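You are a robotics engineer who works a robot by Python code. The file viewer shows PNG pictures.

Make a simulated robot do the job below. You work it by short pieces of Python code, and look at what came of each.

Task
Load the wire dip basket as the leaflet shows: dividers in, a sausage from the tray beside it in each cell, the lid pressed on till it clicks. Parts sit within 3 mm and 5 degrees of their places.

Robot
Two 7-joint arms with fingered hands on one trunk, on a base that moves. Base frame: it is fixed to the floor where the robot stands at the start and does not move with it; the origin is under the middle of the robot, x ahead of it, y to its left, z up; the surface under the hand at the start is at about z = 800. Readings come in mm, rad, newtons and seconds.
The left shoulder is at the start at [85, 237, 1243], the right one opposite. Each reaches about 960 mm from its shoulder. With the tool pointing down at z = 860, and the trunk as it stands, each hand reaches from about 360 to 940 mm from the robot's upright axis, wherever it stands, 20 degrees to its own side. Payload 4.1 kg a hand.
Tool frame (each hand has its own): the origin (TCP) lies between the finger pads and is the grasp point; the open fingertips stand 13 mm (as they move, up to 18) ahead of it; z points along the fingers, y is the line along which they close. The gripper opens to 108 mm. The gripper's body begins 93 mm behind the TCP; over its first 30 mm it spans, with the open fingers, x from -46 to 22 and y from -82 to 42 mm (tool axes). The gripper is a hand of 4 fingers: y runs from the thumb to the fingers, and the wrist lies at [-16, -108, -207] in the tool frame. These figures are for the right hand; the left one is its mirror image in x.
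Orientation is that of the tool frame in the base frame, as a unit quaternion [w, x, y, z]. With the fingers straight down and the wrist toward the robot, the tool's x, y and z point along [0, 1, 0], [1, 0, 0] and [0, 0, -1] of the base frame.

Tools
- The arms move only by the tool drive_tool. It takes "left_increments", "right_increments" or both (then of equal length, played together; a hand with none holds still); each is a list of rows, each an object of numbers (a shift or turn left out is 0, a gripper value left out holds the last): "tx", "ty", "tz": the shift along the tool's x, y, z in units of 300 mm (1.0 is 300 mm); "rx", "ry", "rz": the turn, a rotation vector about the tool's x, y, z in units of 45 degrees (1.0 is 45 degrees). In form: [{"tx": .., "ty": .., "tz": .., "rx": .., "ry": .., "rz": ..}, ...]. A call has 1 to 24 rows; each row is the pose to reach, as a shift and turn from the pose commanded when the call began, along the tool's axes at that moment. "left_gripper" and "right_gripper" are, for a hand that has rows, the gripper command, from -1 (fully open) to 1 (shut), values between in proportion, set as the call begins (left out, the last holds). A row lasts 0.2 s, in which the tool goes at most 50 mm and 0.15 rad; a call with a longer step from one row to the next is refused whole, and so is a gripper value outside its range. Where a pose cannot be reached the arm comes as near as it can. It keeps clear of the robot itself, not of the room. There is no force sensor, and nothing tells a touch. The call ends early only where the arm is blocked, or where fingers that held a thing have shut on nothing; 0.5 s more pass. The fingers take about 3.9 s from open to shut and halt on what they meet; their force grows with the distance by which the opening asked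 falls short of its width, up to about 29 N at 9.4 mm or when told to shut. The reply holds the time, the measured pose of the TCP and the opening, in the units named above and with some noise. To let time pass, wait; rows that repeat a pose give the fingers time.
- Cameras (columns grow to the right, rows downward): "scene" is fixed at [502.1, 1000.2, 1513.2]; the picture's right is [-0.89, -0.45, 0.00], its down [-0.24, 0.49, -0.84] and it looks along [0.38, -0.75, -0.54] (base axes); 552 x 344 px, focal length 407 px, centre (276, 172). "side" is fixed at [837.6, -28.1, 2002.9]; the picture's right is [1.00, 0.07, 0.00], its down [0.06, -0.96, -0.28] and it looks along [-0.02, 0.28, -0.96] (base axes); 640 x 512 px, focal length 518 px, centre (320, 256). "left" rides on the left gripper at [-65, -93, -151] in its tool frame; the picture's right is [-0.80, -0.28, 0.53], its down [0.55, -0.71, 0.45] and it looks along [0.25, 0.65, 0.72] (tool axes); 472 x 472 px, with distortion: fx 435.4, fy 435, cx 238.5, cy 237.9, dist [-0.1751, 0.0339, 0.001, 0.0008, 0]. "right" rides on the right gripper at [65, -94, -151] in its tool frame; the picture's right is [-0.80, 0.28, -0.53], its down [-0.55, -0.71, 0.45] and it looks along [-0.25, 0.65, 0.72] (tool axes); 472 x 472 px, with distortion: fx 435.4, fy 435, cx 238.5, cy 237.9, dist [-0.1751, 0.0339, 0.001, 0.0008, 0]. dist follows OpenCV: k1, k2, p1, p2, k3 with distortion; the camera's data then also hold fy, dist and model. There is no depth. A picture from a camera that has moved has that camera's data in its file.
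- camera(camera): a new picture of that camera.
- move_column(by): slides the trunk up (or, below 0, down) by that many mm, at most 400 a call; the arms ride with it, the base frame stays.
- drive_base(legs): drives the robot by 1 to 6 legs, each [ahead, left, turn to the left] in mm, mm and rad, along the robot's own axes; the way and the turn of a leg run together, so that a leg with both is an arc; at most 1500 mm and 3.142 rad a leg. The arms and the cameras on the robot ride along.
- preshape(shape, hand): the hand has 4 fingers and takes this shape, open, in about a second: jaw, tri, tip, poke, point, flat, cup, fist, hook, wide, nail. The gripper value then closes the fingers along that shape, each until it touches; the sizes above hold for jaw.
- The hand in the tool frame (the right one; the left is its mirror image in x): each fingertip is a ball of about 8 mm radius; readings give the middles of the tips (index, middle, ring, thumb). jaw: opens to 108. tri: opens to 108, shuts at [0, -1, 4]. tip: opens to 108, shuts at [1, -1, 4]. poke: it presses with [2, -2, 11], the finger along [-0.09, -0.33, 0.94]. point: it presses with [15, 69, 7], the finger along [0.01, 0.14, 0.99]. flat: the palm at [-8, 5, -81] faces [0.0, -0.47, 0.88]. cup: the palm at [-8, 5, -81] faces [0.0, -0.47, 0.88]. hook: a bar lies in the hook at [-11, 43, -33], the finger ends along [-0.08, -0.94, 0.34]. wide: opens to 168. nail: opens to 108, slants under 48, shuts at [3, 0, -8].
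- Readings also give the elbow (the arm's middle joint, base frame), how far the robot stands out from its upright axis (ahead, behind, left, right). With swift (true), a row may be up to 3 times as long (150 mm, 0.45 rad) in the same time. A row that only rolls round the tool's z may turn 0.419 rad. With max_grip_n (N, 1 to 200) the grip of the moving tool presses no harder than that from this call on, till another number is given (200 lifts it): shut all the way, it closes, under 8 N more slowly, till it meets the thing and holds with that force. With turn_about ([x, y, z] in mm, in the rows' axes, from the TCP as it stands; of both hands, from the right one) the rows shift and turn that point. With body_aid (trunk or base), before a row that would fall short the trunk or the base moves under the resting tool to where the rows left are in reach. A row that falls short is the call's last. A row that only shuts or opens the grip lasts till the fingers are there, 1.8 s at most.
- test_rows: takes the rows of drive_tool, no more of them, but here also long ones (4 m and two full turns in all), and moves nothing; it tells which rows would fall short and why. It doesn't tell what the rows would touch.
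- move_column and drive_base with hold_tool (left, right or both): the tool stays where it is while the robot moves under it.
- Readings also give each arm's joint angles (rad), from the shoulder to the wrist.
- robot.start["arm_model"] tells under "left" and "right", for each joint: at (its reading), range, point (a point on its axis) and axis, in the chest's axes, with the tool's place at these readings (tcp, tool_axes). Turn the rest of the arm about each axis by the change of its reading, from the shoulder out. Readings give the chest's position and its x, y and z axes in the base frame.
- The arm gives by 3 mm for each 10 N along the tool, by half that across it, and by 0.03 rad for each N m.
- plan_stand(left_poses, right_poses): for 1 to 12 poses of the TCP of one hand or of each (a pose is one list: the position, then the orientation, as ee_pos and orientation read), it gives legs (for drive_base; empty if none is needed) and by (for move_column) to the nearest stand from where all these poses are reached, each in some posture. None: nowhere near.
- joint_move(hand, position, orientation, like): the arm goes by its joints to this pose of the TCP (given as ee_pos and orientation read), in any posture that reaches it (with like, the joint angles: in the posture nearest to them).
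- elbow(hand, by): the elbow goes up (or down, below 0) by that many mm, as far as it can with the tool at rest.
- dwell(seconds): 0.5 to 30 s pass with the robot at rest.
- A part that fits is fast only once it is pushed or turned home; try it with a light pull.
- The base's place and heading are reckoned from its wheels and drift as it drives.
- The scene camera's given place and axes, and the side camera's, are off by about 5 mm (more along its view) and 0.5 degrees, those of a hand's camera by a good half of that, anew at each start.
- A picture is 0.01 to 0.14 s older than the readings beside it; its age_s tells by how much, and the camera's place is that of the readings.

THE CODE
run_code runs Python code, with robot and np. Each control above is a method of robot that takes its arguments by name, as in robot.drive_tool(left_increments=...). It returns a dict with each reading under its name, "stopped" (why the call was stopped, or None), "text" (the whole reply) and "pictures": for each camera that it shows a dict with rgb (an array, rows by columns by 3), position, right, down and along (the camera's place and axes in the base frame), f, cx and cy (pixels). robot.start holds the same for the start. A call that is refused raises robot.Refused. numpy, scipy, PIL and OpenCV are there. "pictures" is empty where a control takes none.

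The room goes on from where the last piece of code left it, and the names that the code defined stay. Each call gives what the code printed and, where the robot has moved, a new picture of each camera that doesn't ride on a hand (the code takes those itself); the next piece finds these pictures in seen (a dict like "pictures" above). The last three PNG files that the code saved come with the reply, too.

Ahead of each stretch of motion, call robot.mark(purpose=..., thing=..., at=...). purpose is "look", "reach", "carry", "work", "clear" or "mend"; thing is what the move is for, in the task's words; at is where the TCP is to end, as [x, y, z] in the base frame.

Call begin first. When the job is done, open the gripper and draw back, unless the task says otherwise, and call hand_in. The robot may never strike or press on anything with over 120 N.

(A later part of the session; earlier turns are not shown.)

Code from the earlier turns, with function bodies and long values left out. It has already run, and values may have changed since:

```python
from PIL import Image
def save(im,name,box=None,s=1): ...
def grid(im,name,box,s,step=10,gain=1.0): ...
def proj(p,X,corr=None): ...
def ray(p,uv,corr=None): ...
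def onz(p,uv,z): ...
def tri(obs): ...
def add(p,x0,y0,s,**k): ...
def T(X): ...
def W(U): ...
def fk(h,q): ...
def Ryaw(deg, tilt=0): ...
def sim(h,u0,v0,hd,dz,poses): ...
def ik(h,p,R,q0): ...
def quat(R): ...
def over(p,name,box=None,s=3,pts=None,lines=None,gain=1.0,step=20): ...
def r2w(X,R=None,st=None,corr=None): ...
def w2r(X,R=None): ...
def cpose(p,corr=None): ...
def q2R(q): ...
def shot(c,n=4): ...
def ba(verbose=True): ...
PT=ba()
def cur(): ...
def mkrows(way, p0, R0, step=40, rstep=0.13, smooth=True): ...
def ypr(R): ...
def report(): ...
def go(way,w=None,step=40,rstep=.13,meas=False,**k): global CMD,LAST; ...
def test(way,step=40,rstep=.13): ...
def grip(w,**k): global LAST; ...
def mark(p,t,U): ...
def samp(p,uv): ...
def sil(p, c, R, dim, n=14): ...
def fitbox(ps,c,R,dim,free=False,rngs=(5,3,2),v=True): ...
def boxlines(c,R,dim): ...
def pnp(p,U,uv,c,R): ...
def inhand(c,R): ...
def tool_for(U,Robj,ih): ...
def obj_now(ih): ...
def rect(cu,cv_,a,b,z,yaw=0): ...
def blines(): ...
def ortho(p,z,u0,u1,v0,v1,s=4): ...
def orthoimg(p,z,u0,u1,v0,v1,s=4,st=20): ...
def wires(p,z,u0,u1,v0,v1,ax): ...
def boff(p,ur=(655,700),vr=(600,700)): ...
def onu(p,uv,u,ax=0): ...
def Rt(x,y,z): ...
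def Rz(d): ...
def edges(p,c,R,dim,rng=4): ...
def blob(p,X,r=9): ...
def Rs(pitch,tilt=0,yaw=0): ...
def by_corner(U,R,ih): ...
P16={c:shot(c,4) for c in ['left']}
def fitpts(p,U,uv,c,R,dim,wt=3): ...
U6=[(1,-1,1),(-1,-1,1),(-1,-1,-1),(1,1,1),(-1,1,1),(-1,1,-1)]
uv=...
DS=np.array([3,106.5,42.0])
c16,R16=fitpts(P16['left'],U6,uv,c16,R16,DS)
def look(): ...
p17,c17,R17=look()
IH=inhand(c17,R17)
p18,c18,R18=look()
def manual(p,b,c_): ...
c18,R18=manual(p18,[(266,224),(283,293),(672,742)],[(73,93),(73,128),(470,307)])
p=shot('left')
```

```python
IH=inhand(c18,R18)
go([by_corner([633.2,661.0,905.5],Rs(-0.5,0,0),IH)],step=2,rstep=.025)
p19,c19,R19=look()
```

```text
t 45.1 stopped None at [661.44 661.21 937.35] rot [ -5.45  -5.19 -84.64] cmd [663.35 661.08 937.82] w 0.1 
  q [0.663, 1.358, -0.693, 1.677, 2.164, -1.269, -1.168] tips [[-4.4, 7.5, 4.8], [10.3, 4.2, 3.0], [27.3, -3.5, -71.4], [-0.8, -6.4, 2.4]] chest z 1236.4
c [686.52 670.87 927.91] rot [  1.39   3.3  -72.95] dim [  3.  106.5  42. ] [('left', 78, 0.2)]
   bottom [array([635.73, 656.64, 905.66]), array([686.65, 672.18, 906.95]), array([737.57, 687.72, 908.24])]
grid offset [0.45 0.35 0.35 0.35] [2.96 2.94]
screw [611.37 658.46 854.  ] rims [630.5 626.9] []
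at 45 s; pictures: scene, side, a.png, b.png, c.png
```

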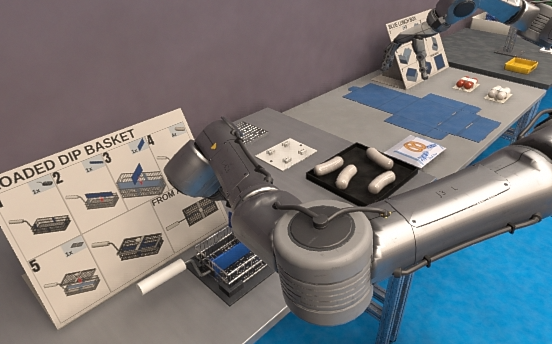

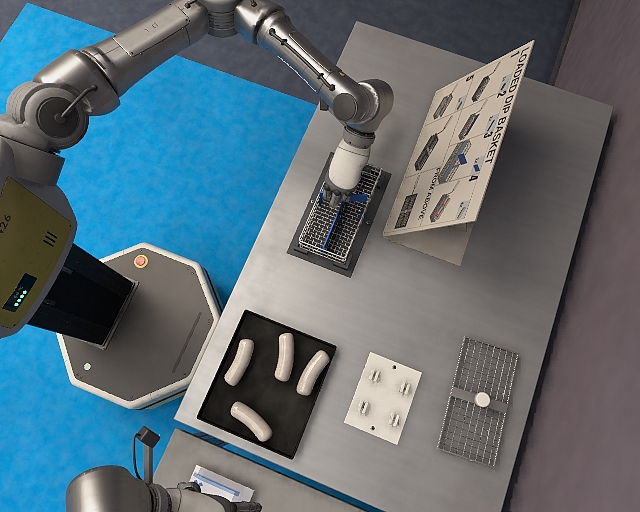

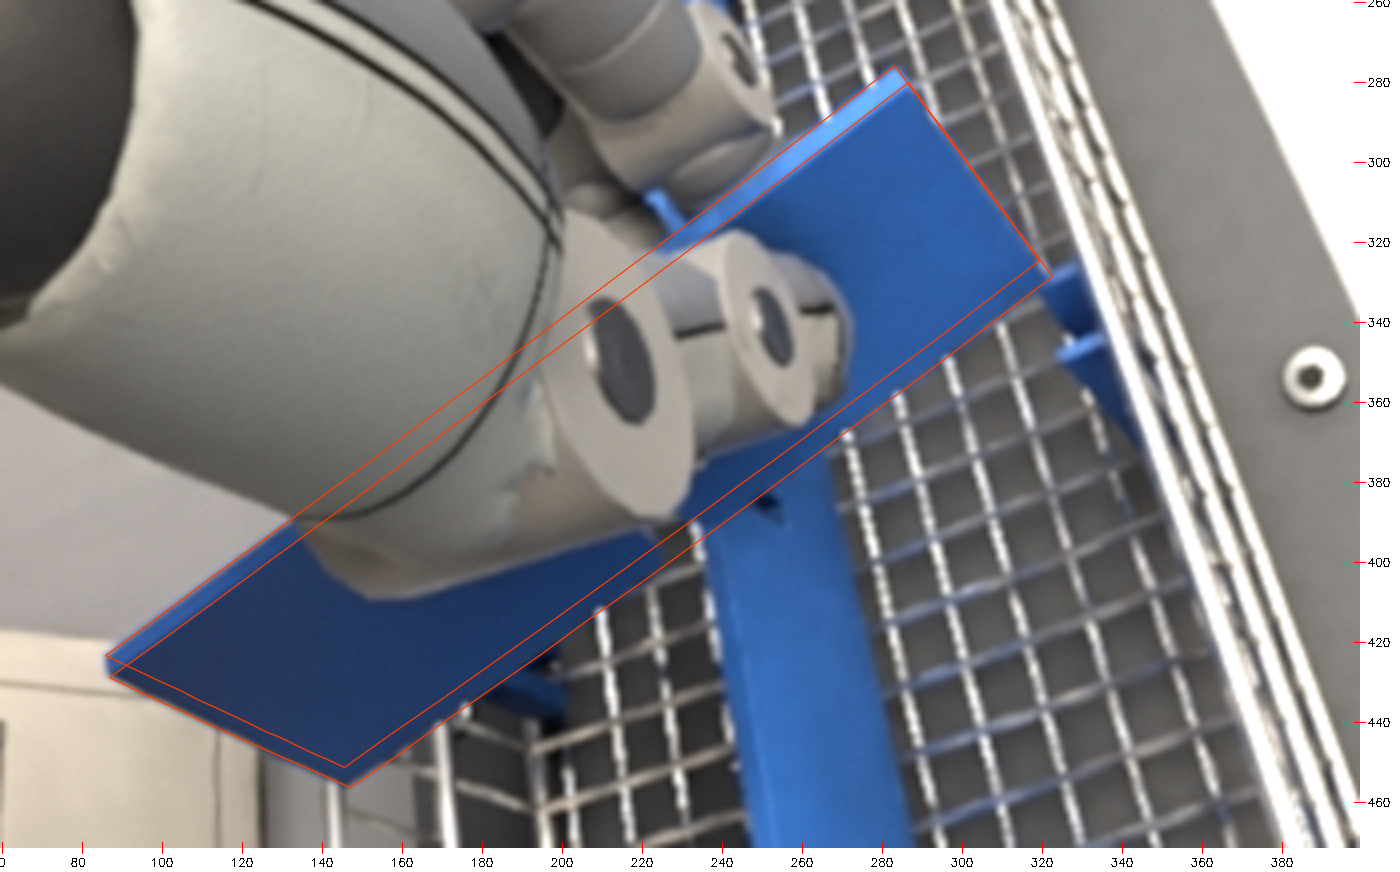

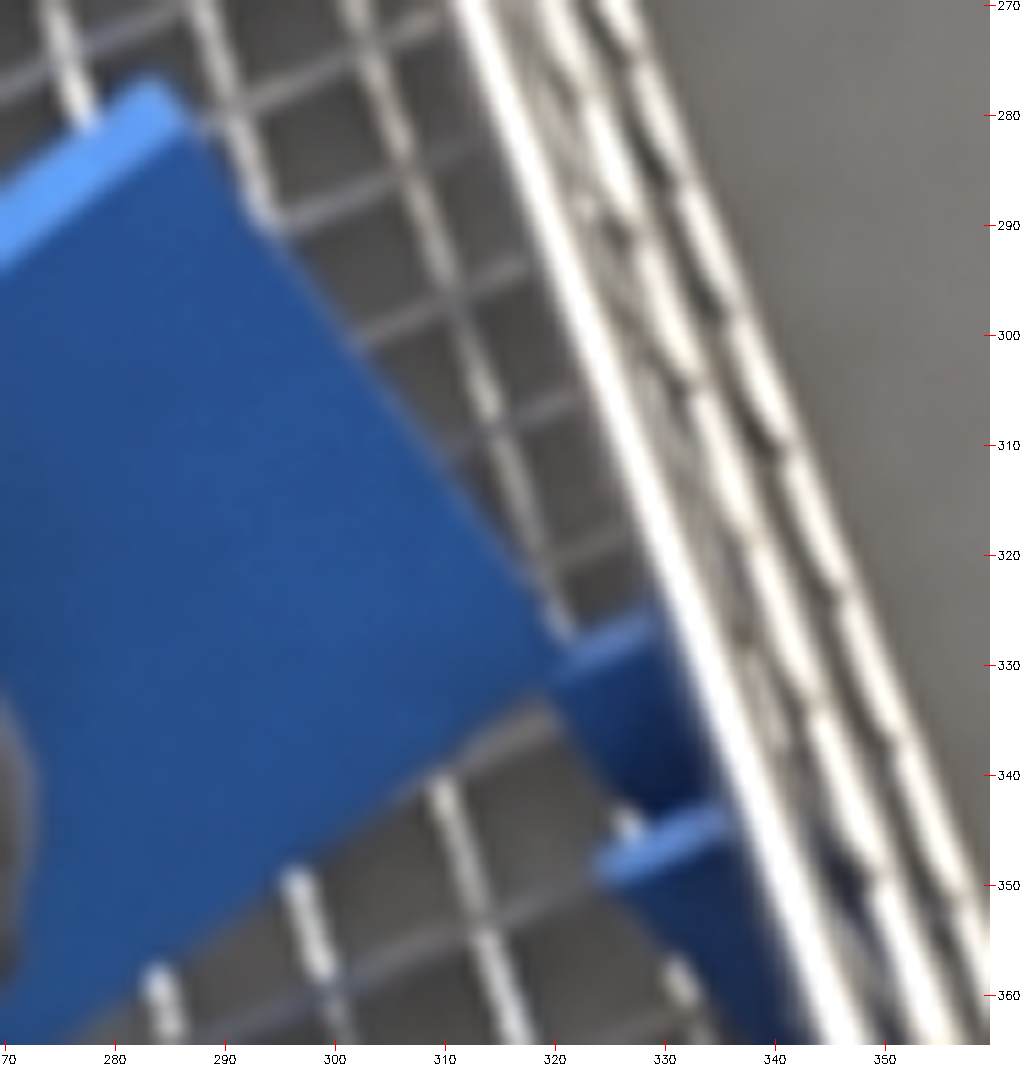

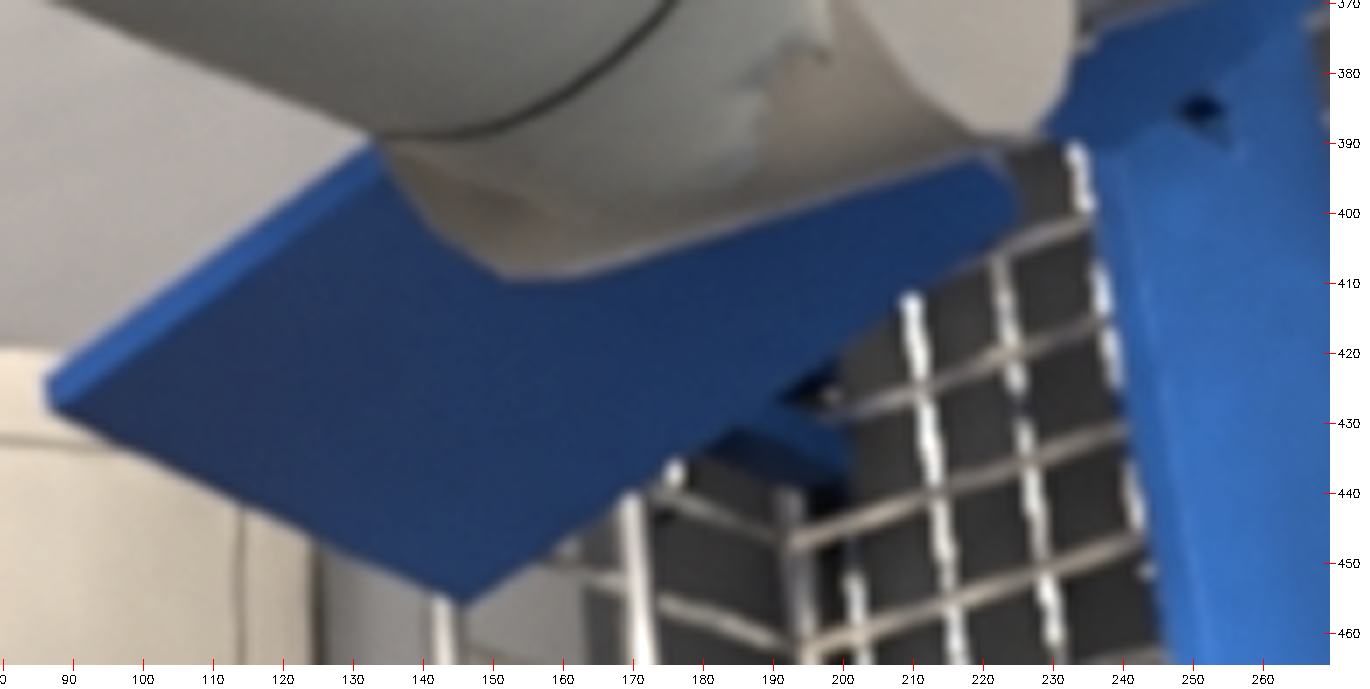

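```python
LAST=robot.drive_tool(left_increments=[{'tx':0.0}],max_grip_n=9); report()
ims=[]
for i in range(4):
    p=shot('left',1); ims.append(p['rgb'][260:472,60:400])
    LAST=robot.dwell(seconds=0.5); print(LAST['time'],LAST['left_grip_width'],LAST['left_fingertips'])
save(np.vstack([np.hstack(ims[:2]),np.hstack(ims[2:])]),'a.png',s=2)
```

```text
t 45.8 stopped None at [661.09 661.31 937.25] rot [ -5.45  -5.19 -84.64] cmd [663.35 661.08 937.82] w 0.1 
  q [0.663, 1.358, -0.693, 1.677, 2.164, -1.269, -1.169] tips [[-9.6, 4.8, 3.5], [10.2, 6.9, 4.0], [27.3, -3.5, -71.4], [-0.5, -9.7, 3.0]] chest z 1236.4
46.3 0.1 [[-9.0, 5.7, 4.7], [10.2, 6.9, 4.0], [27.3, -3.5, -71.4], [-0.5, -9.7, 3.0]]
46.8 0.1 [[-9.0, 5.7, 4.7], [10.2, 6.9, 4.0], [27.3, -3.5, -71.4], [-0.5, -9.7, 3.0]]
47.3 0.2 [[-9.0, 5.7, 4.7], [10.2, 6.9, 4.0], [27.3, -3.5, -71.4], [-0.5, -9.7, 3.0]]
47.8 0.1 [[-10.0, 5.1, 3.9], [10.2, 6.9, 4.0], [27.3, -3.5, -71.4], [-0.5, -9.7, 3.0]]
at 48 s; pictures: scene, side, a.png
```

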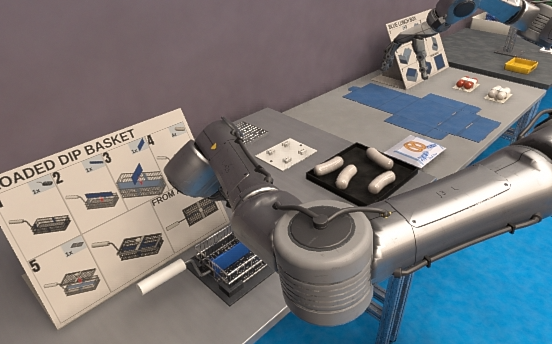

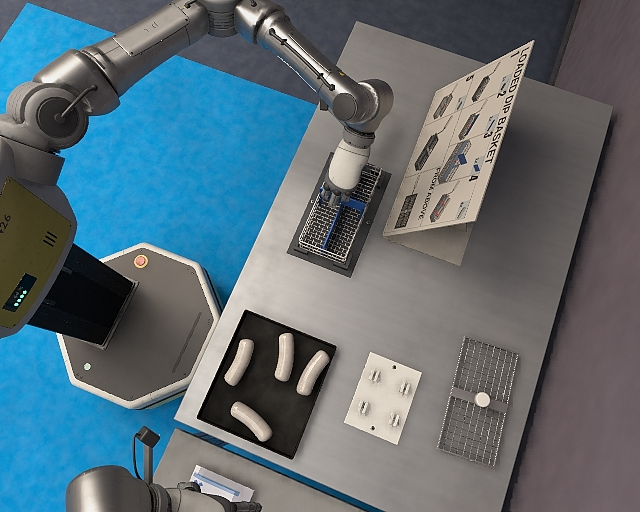

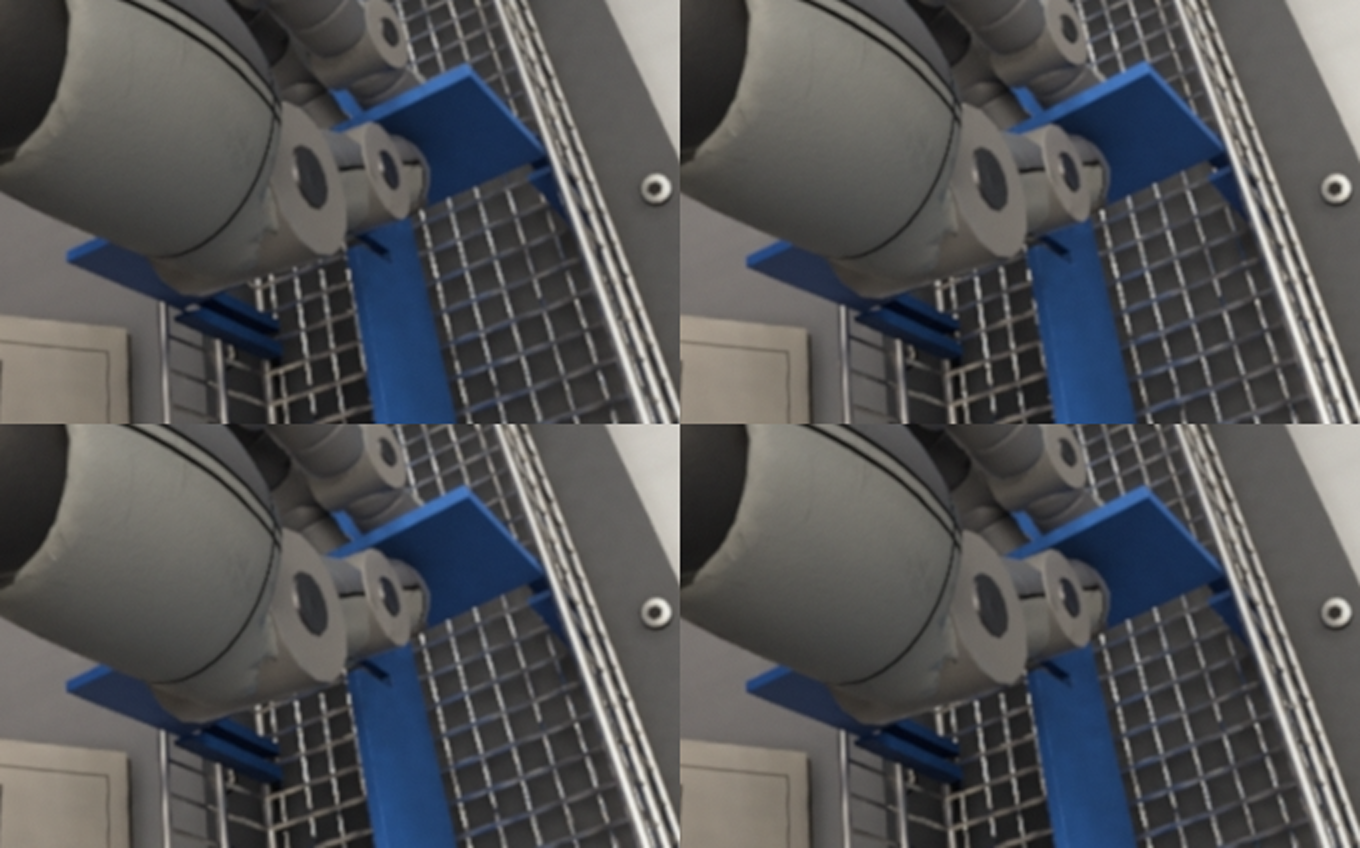

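```python
p20,c20,R20=look()
```

```text
c [685.93 663.2  924.73] rot [ -2.04  -0.9  -88.5 ] dim [  3.  106.5  42. ] [('left', 53, 0.07)]
   bottom [array([631.99, 661.49, 905.64]), array([685.19, 662.85, 903.75]), array([738.39, 664.21, 901.85])]
grid offset [0.35 0.35 0.35 0.25] [2.96 2.84]
screw [611.44 658.27 854.  ] rims [630.4 626.8] [742.9]
at 48 s; pictures: a.png, b.png, c.png
```

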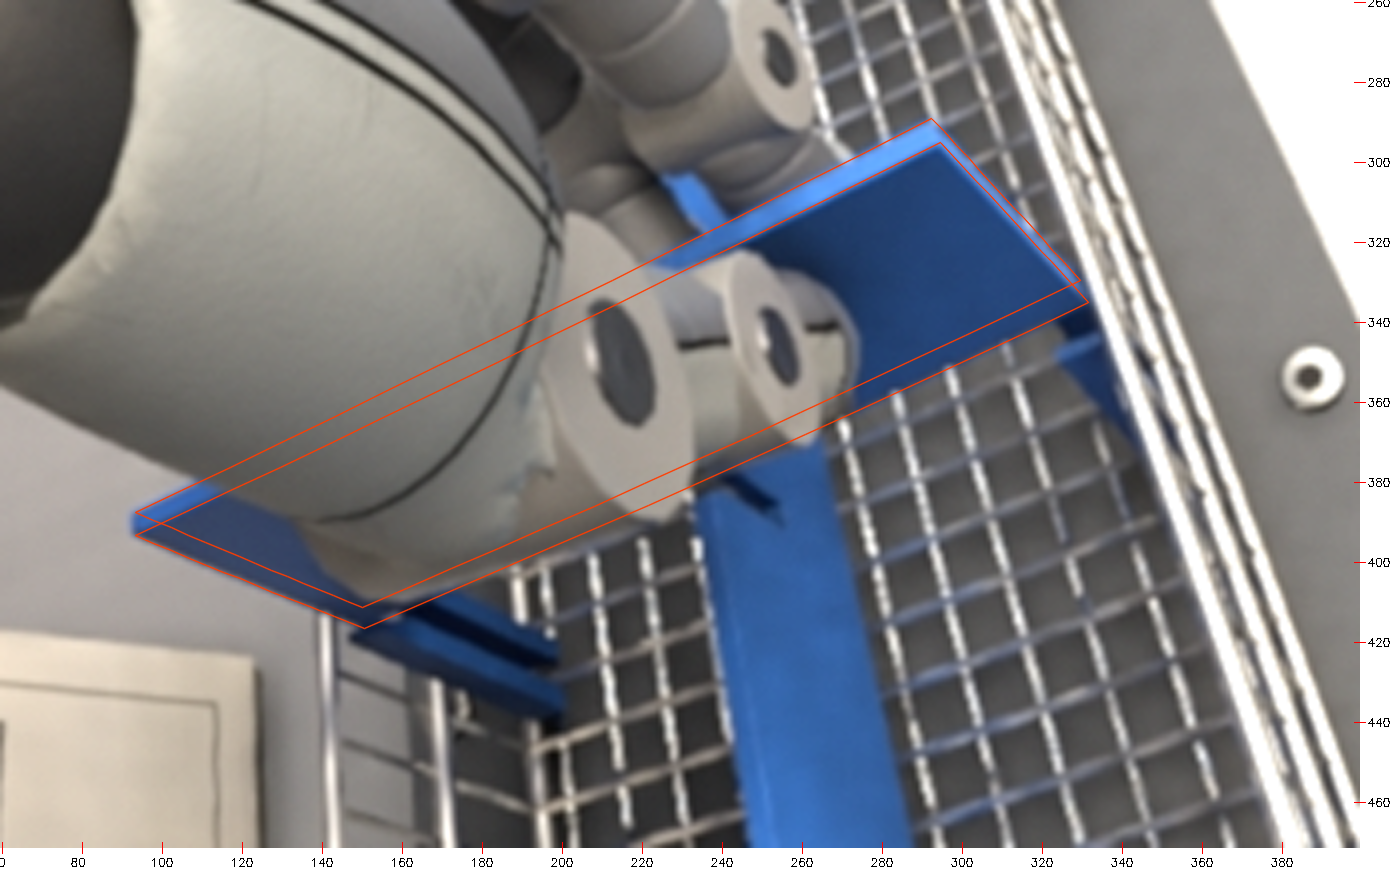

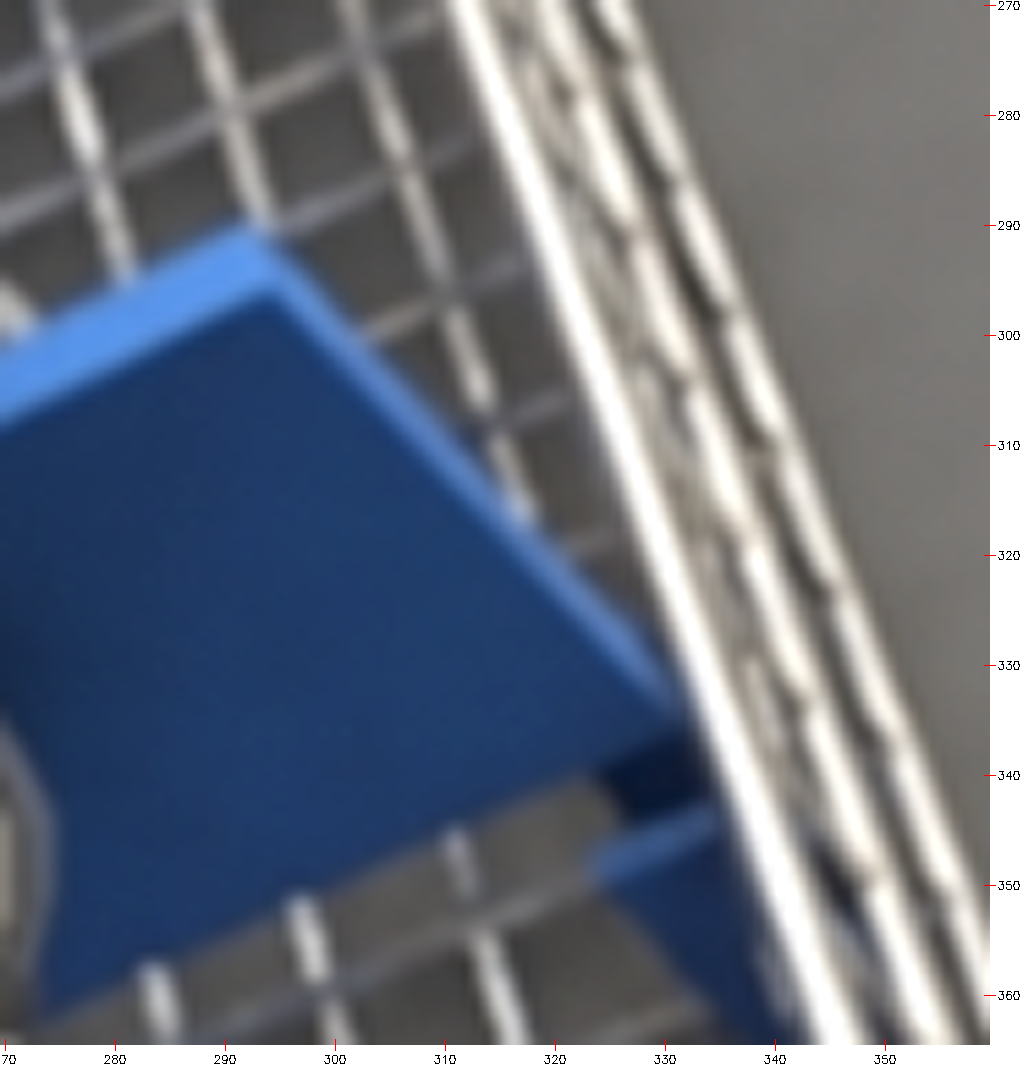

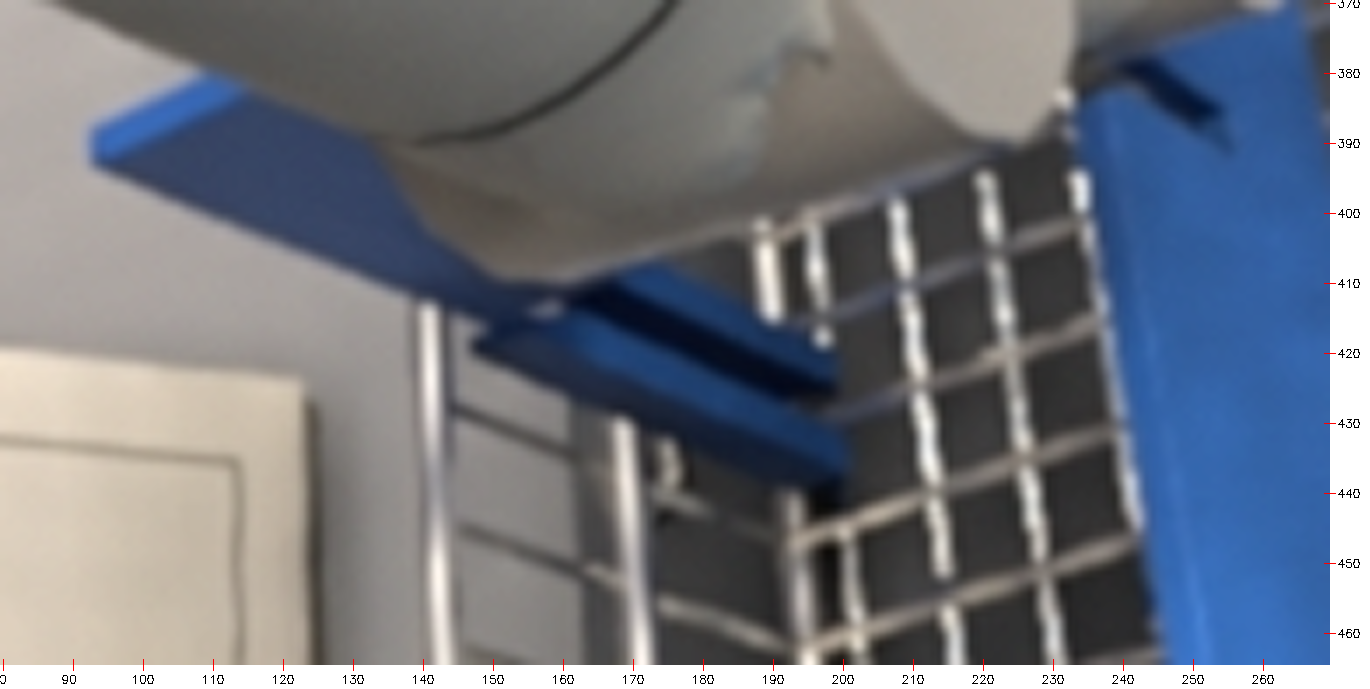

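```python
IH=inhand(c20,R20)
way=[by_corner([633.1,661.5,905],Rs(-2,-0.5,0.2),IH)+(1.5,),by_corner([633.2,661.6,895],Rs(-0.7,0,0),IH)+(3,)]
mark('carry','short divider',way[-1][0]+[0,0,-37])
go(way,rstep=.02)
p21,c21,R21=look()
```

```text
t 49.2 stopped None at [662.39 659.2  929.45] rot [ -3.85  -4.5  -86.35] cmd [663.78 659.87 927.87] w 0.1 
  q [0.654, 1.347, -0.698, 1.693, 2.131, -1.253, -1.189] tips [[-10.0, 5.1, 3.9], [10.2, 6.9, 4.0], [27.3, -3.5, -71.4], [-0.5, -9.7, 3.0]] chest z 1236.4
c [687.22 659.83 914.76] rot [ -0.55   1.38 -89.76] dim [  3.  106.5  42. ] [('left', 51, 0.13)]
   bottom [array([633.77, 660.1 , 894.28]), array([687.02, 660.33, 893.77]), array([740.27, 660.57, 893.26])]
grid offset [0.75 0.75 0.75 0.75] [2.58 2.76 2.54]
screw [611.88 658.61 854.  ] rims [630.7 626.9] [742.8]
at 49 s; pictures: scene, side, a.png, b.png, c.png
```

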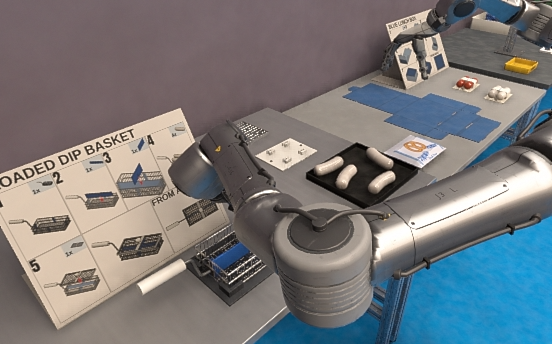

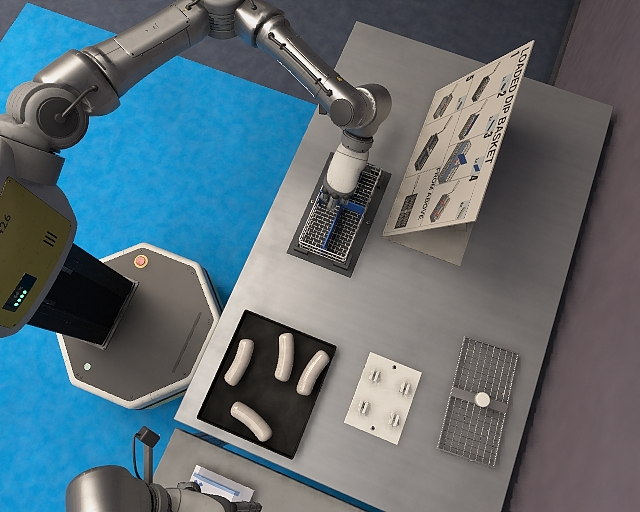

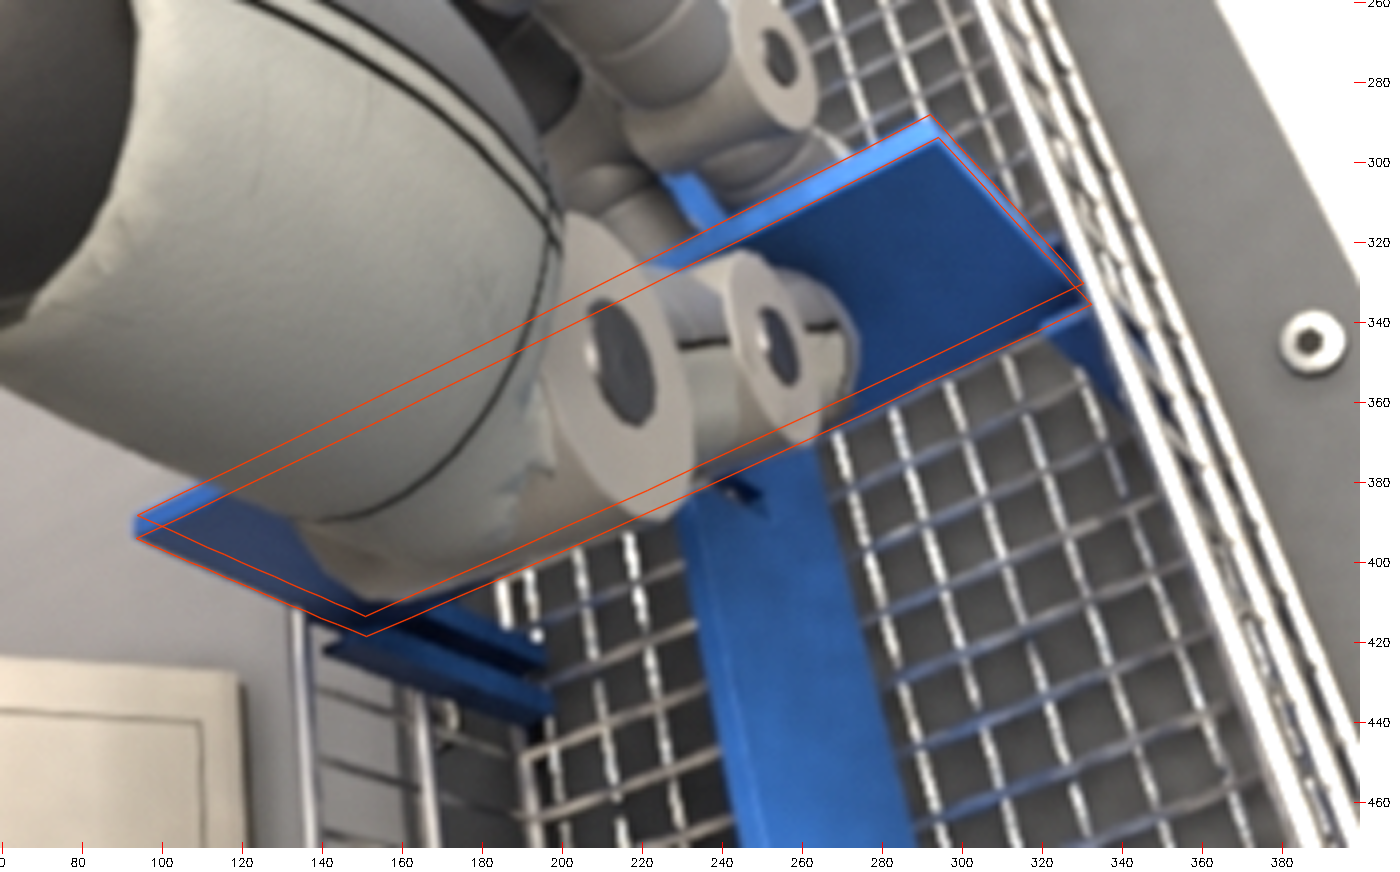

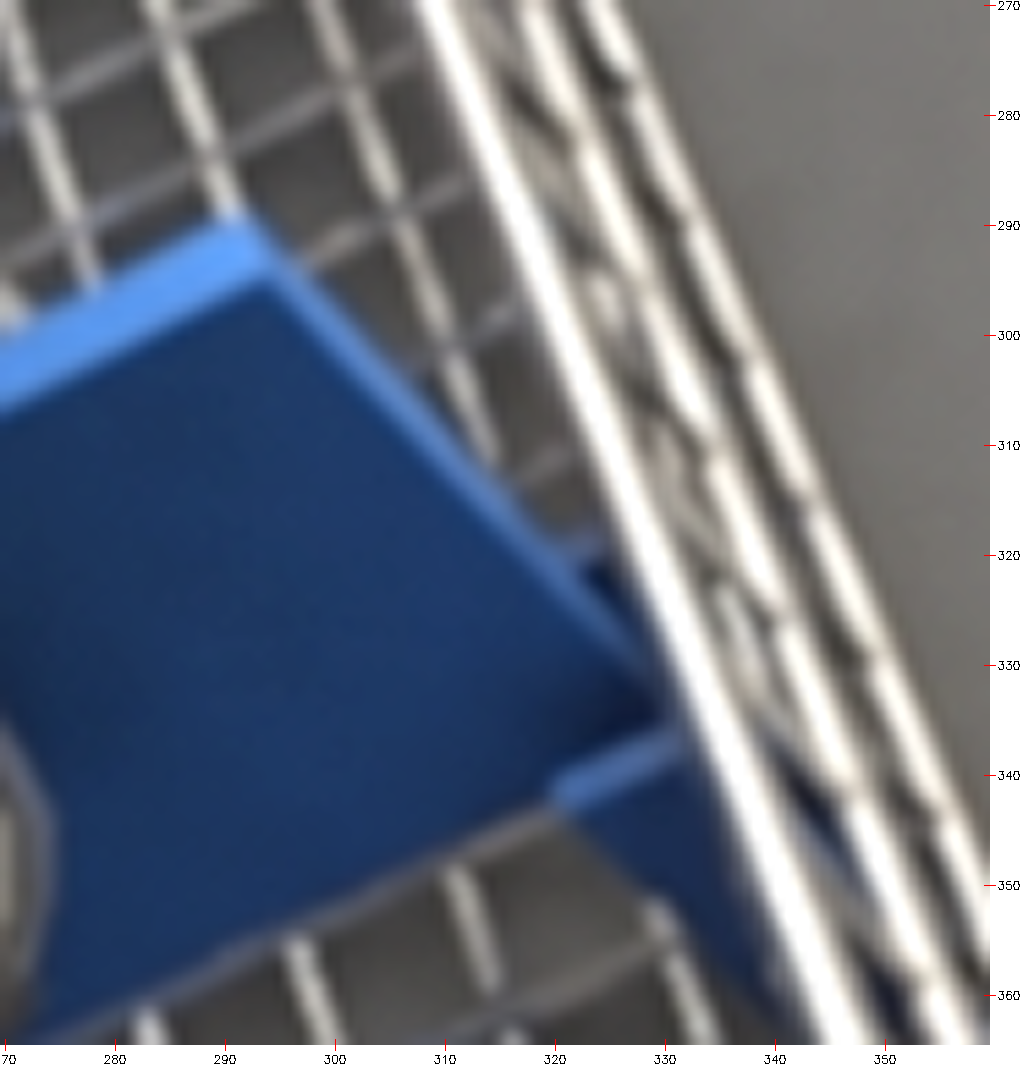

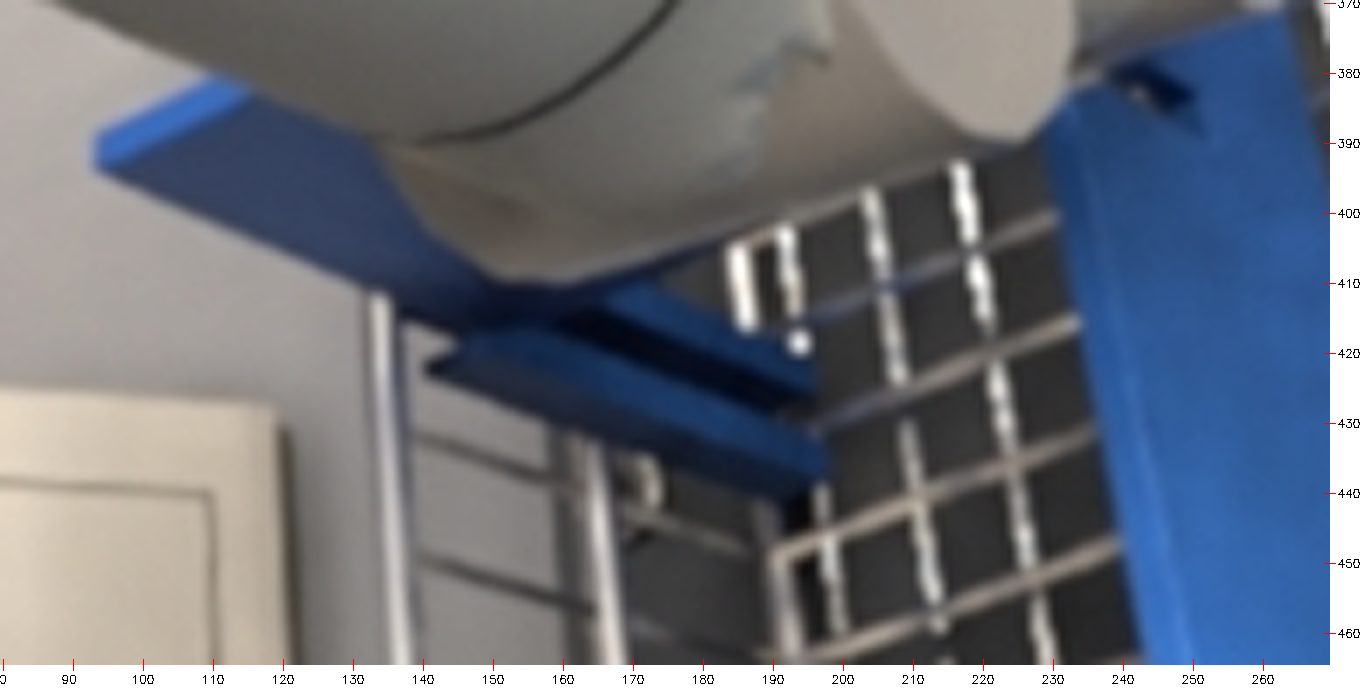

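```python
IH=inhand(c21,R21)
go([by_corner([633.6,660.9,869],Rs(-0.2,0.5,0.1),IH)+(5,)],rstep=.02)
p22,c22,R22=look()
```

```text
t 51.0 stopped None at [661.57 659.47 903.25] rot [ -3.58  -4.82 -86.46] cmd [663.4  661.11 902.78] w 0.1 
  q [0.625, 1.318, -0.703, 1.665, 2.112, -1.234, -1.229] tips [[-10.0, 5.1, 3.9], [10.2, 6.9, 4.0], [27.3, -3.5, -71.4], [-0.5, -9.7, 3.0]] chest z 1236.4
c [690.3  655.98 880.94] rot [ 14.64   4.75 -77.55] dim [  3.  106.5  42. ] [('left', 46, 0.16)]
   bottom [array([644.57, 648.76, 847.28]), array([695.12, 658.77, 860.69]), array([745.67, 668.78, 874.11])]
grid offset [0.25 0.25 0.25 0.15] [3.26 3.14]
screw [614.16 659.07 854.  ] rims [630.2 625.6] [743.2]
at 51 s; pictures: scene, side, a.png, b.png, c.png
```

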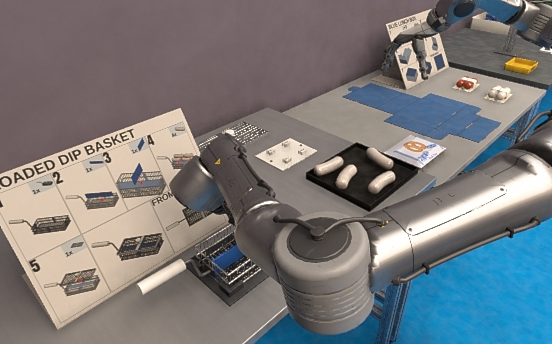

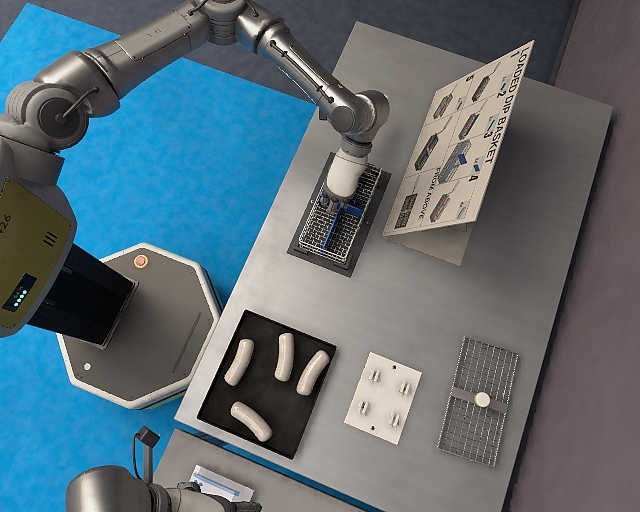

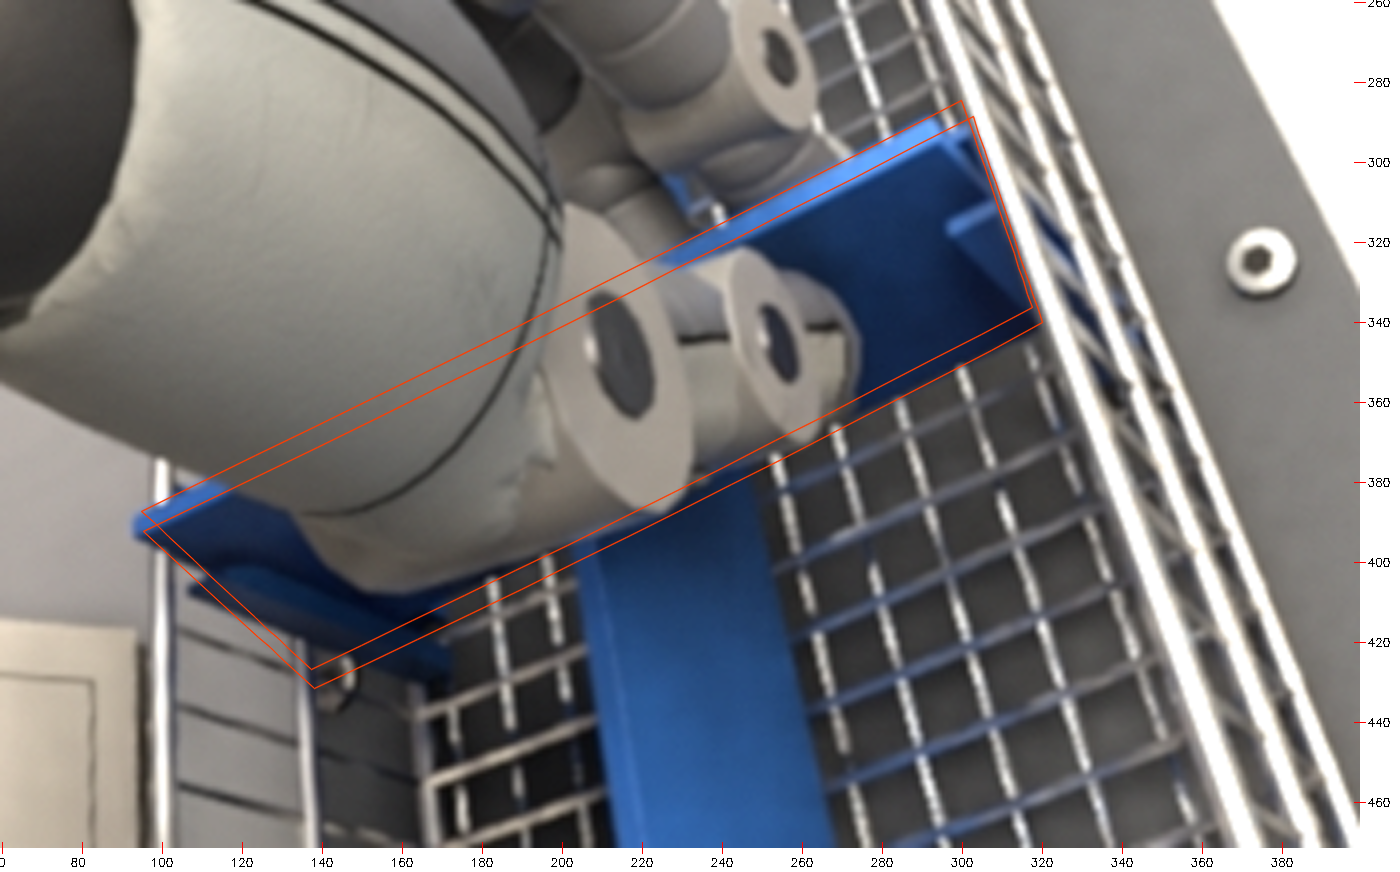

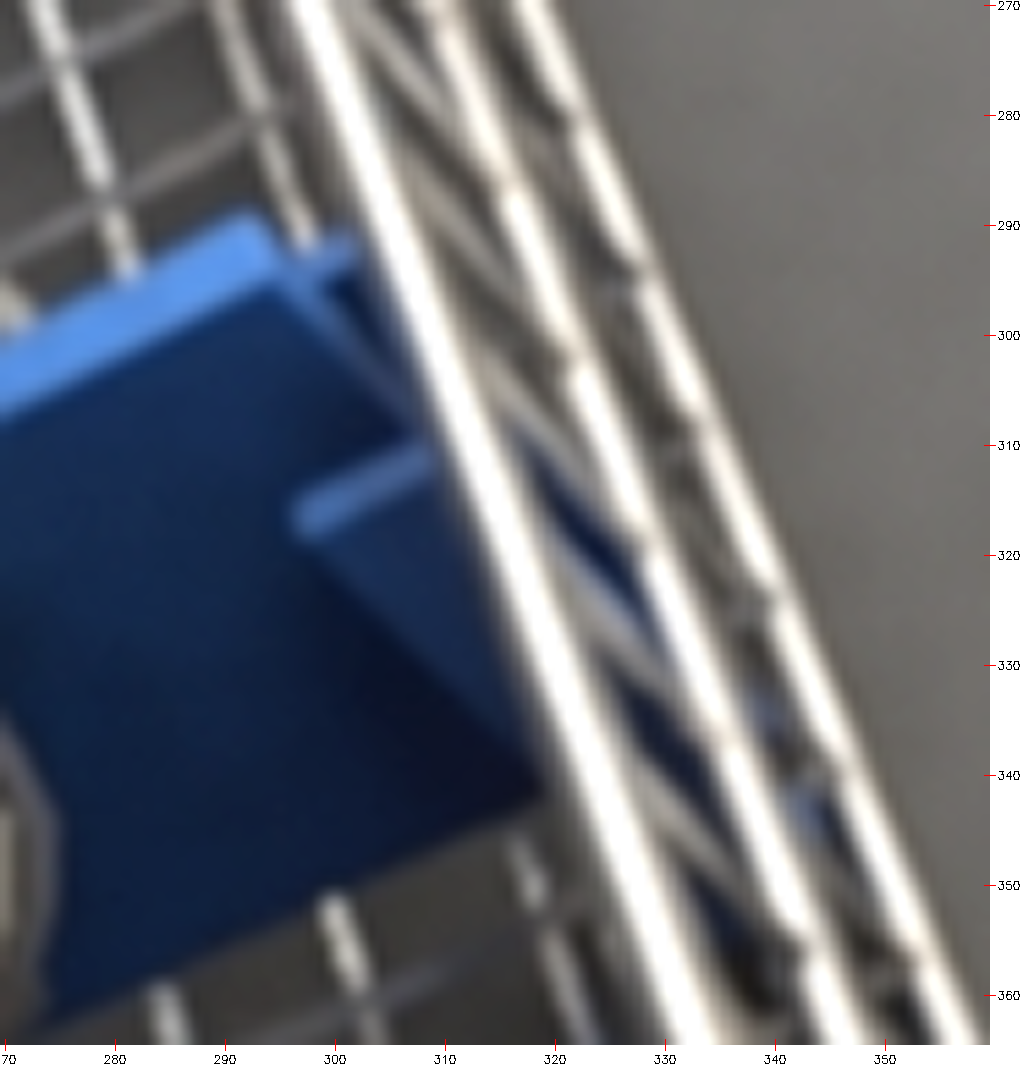

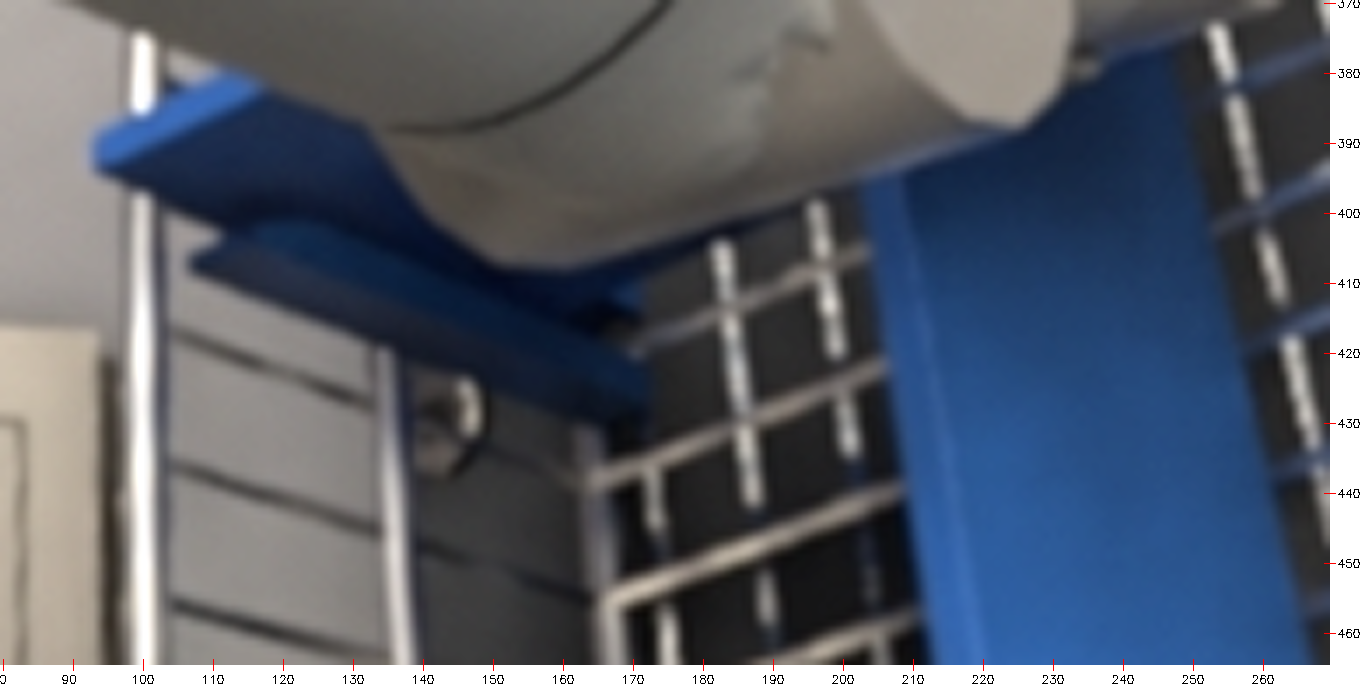

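```python
tg=by_corner([633.6,661.1,855.5],Rs(-0.2,0.5,0.1),IH); mark('work','short divider',tg[0])
go([tg+(4,)],rstep=.02)
p23=shot('left'); o=boff(p23,(650,680),(675,700))
grid(p23,'a.png',(60,230,400,472),4,20,1.5)
Image.fromarray(orthoimg(p23,899.5,620,750,630,690,8,5)).save('c.png')
```

```text
t 52.3 stopped None at [661.6  660.01 891.45] rot [ -3.56  -4.93 -86.46] cmd [663.4  661.31 889.28] w 0.1 
  q [0.611, 1.302, -0.707, 1.651, 2.098, -1.227, -1.243] tips [[-10.0, 5.1, 3.9], [10.2, 6.9, 4.0], [27.3, -3.5, -71.4], [-0.5, -9.7, 3.0]] chest z 1237.1
grid offset [0.45 0.35 0.35 0.45] [3.46 3.64]
at 52 s; pictures: scene, side, a.png, c.png
```

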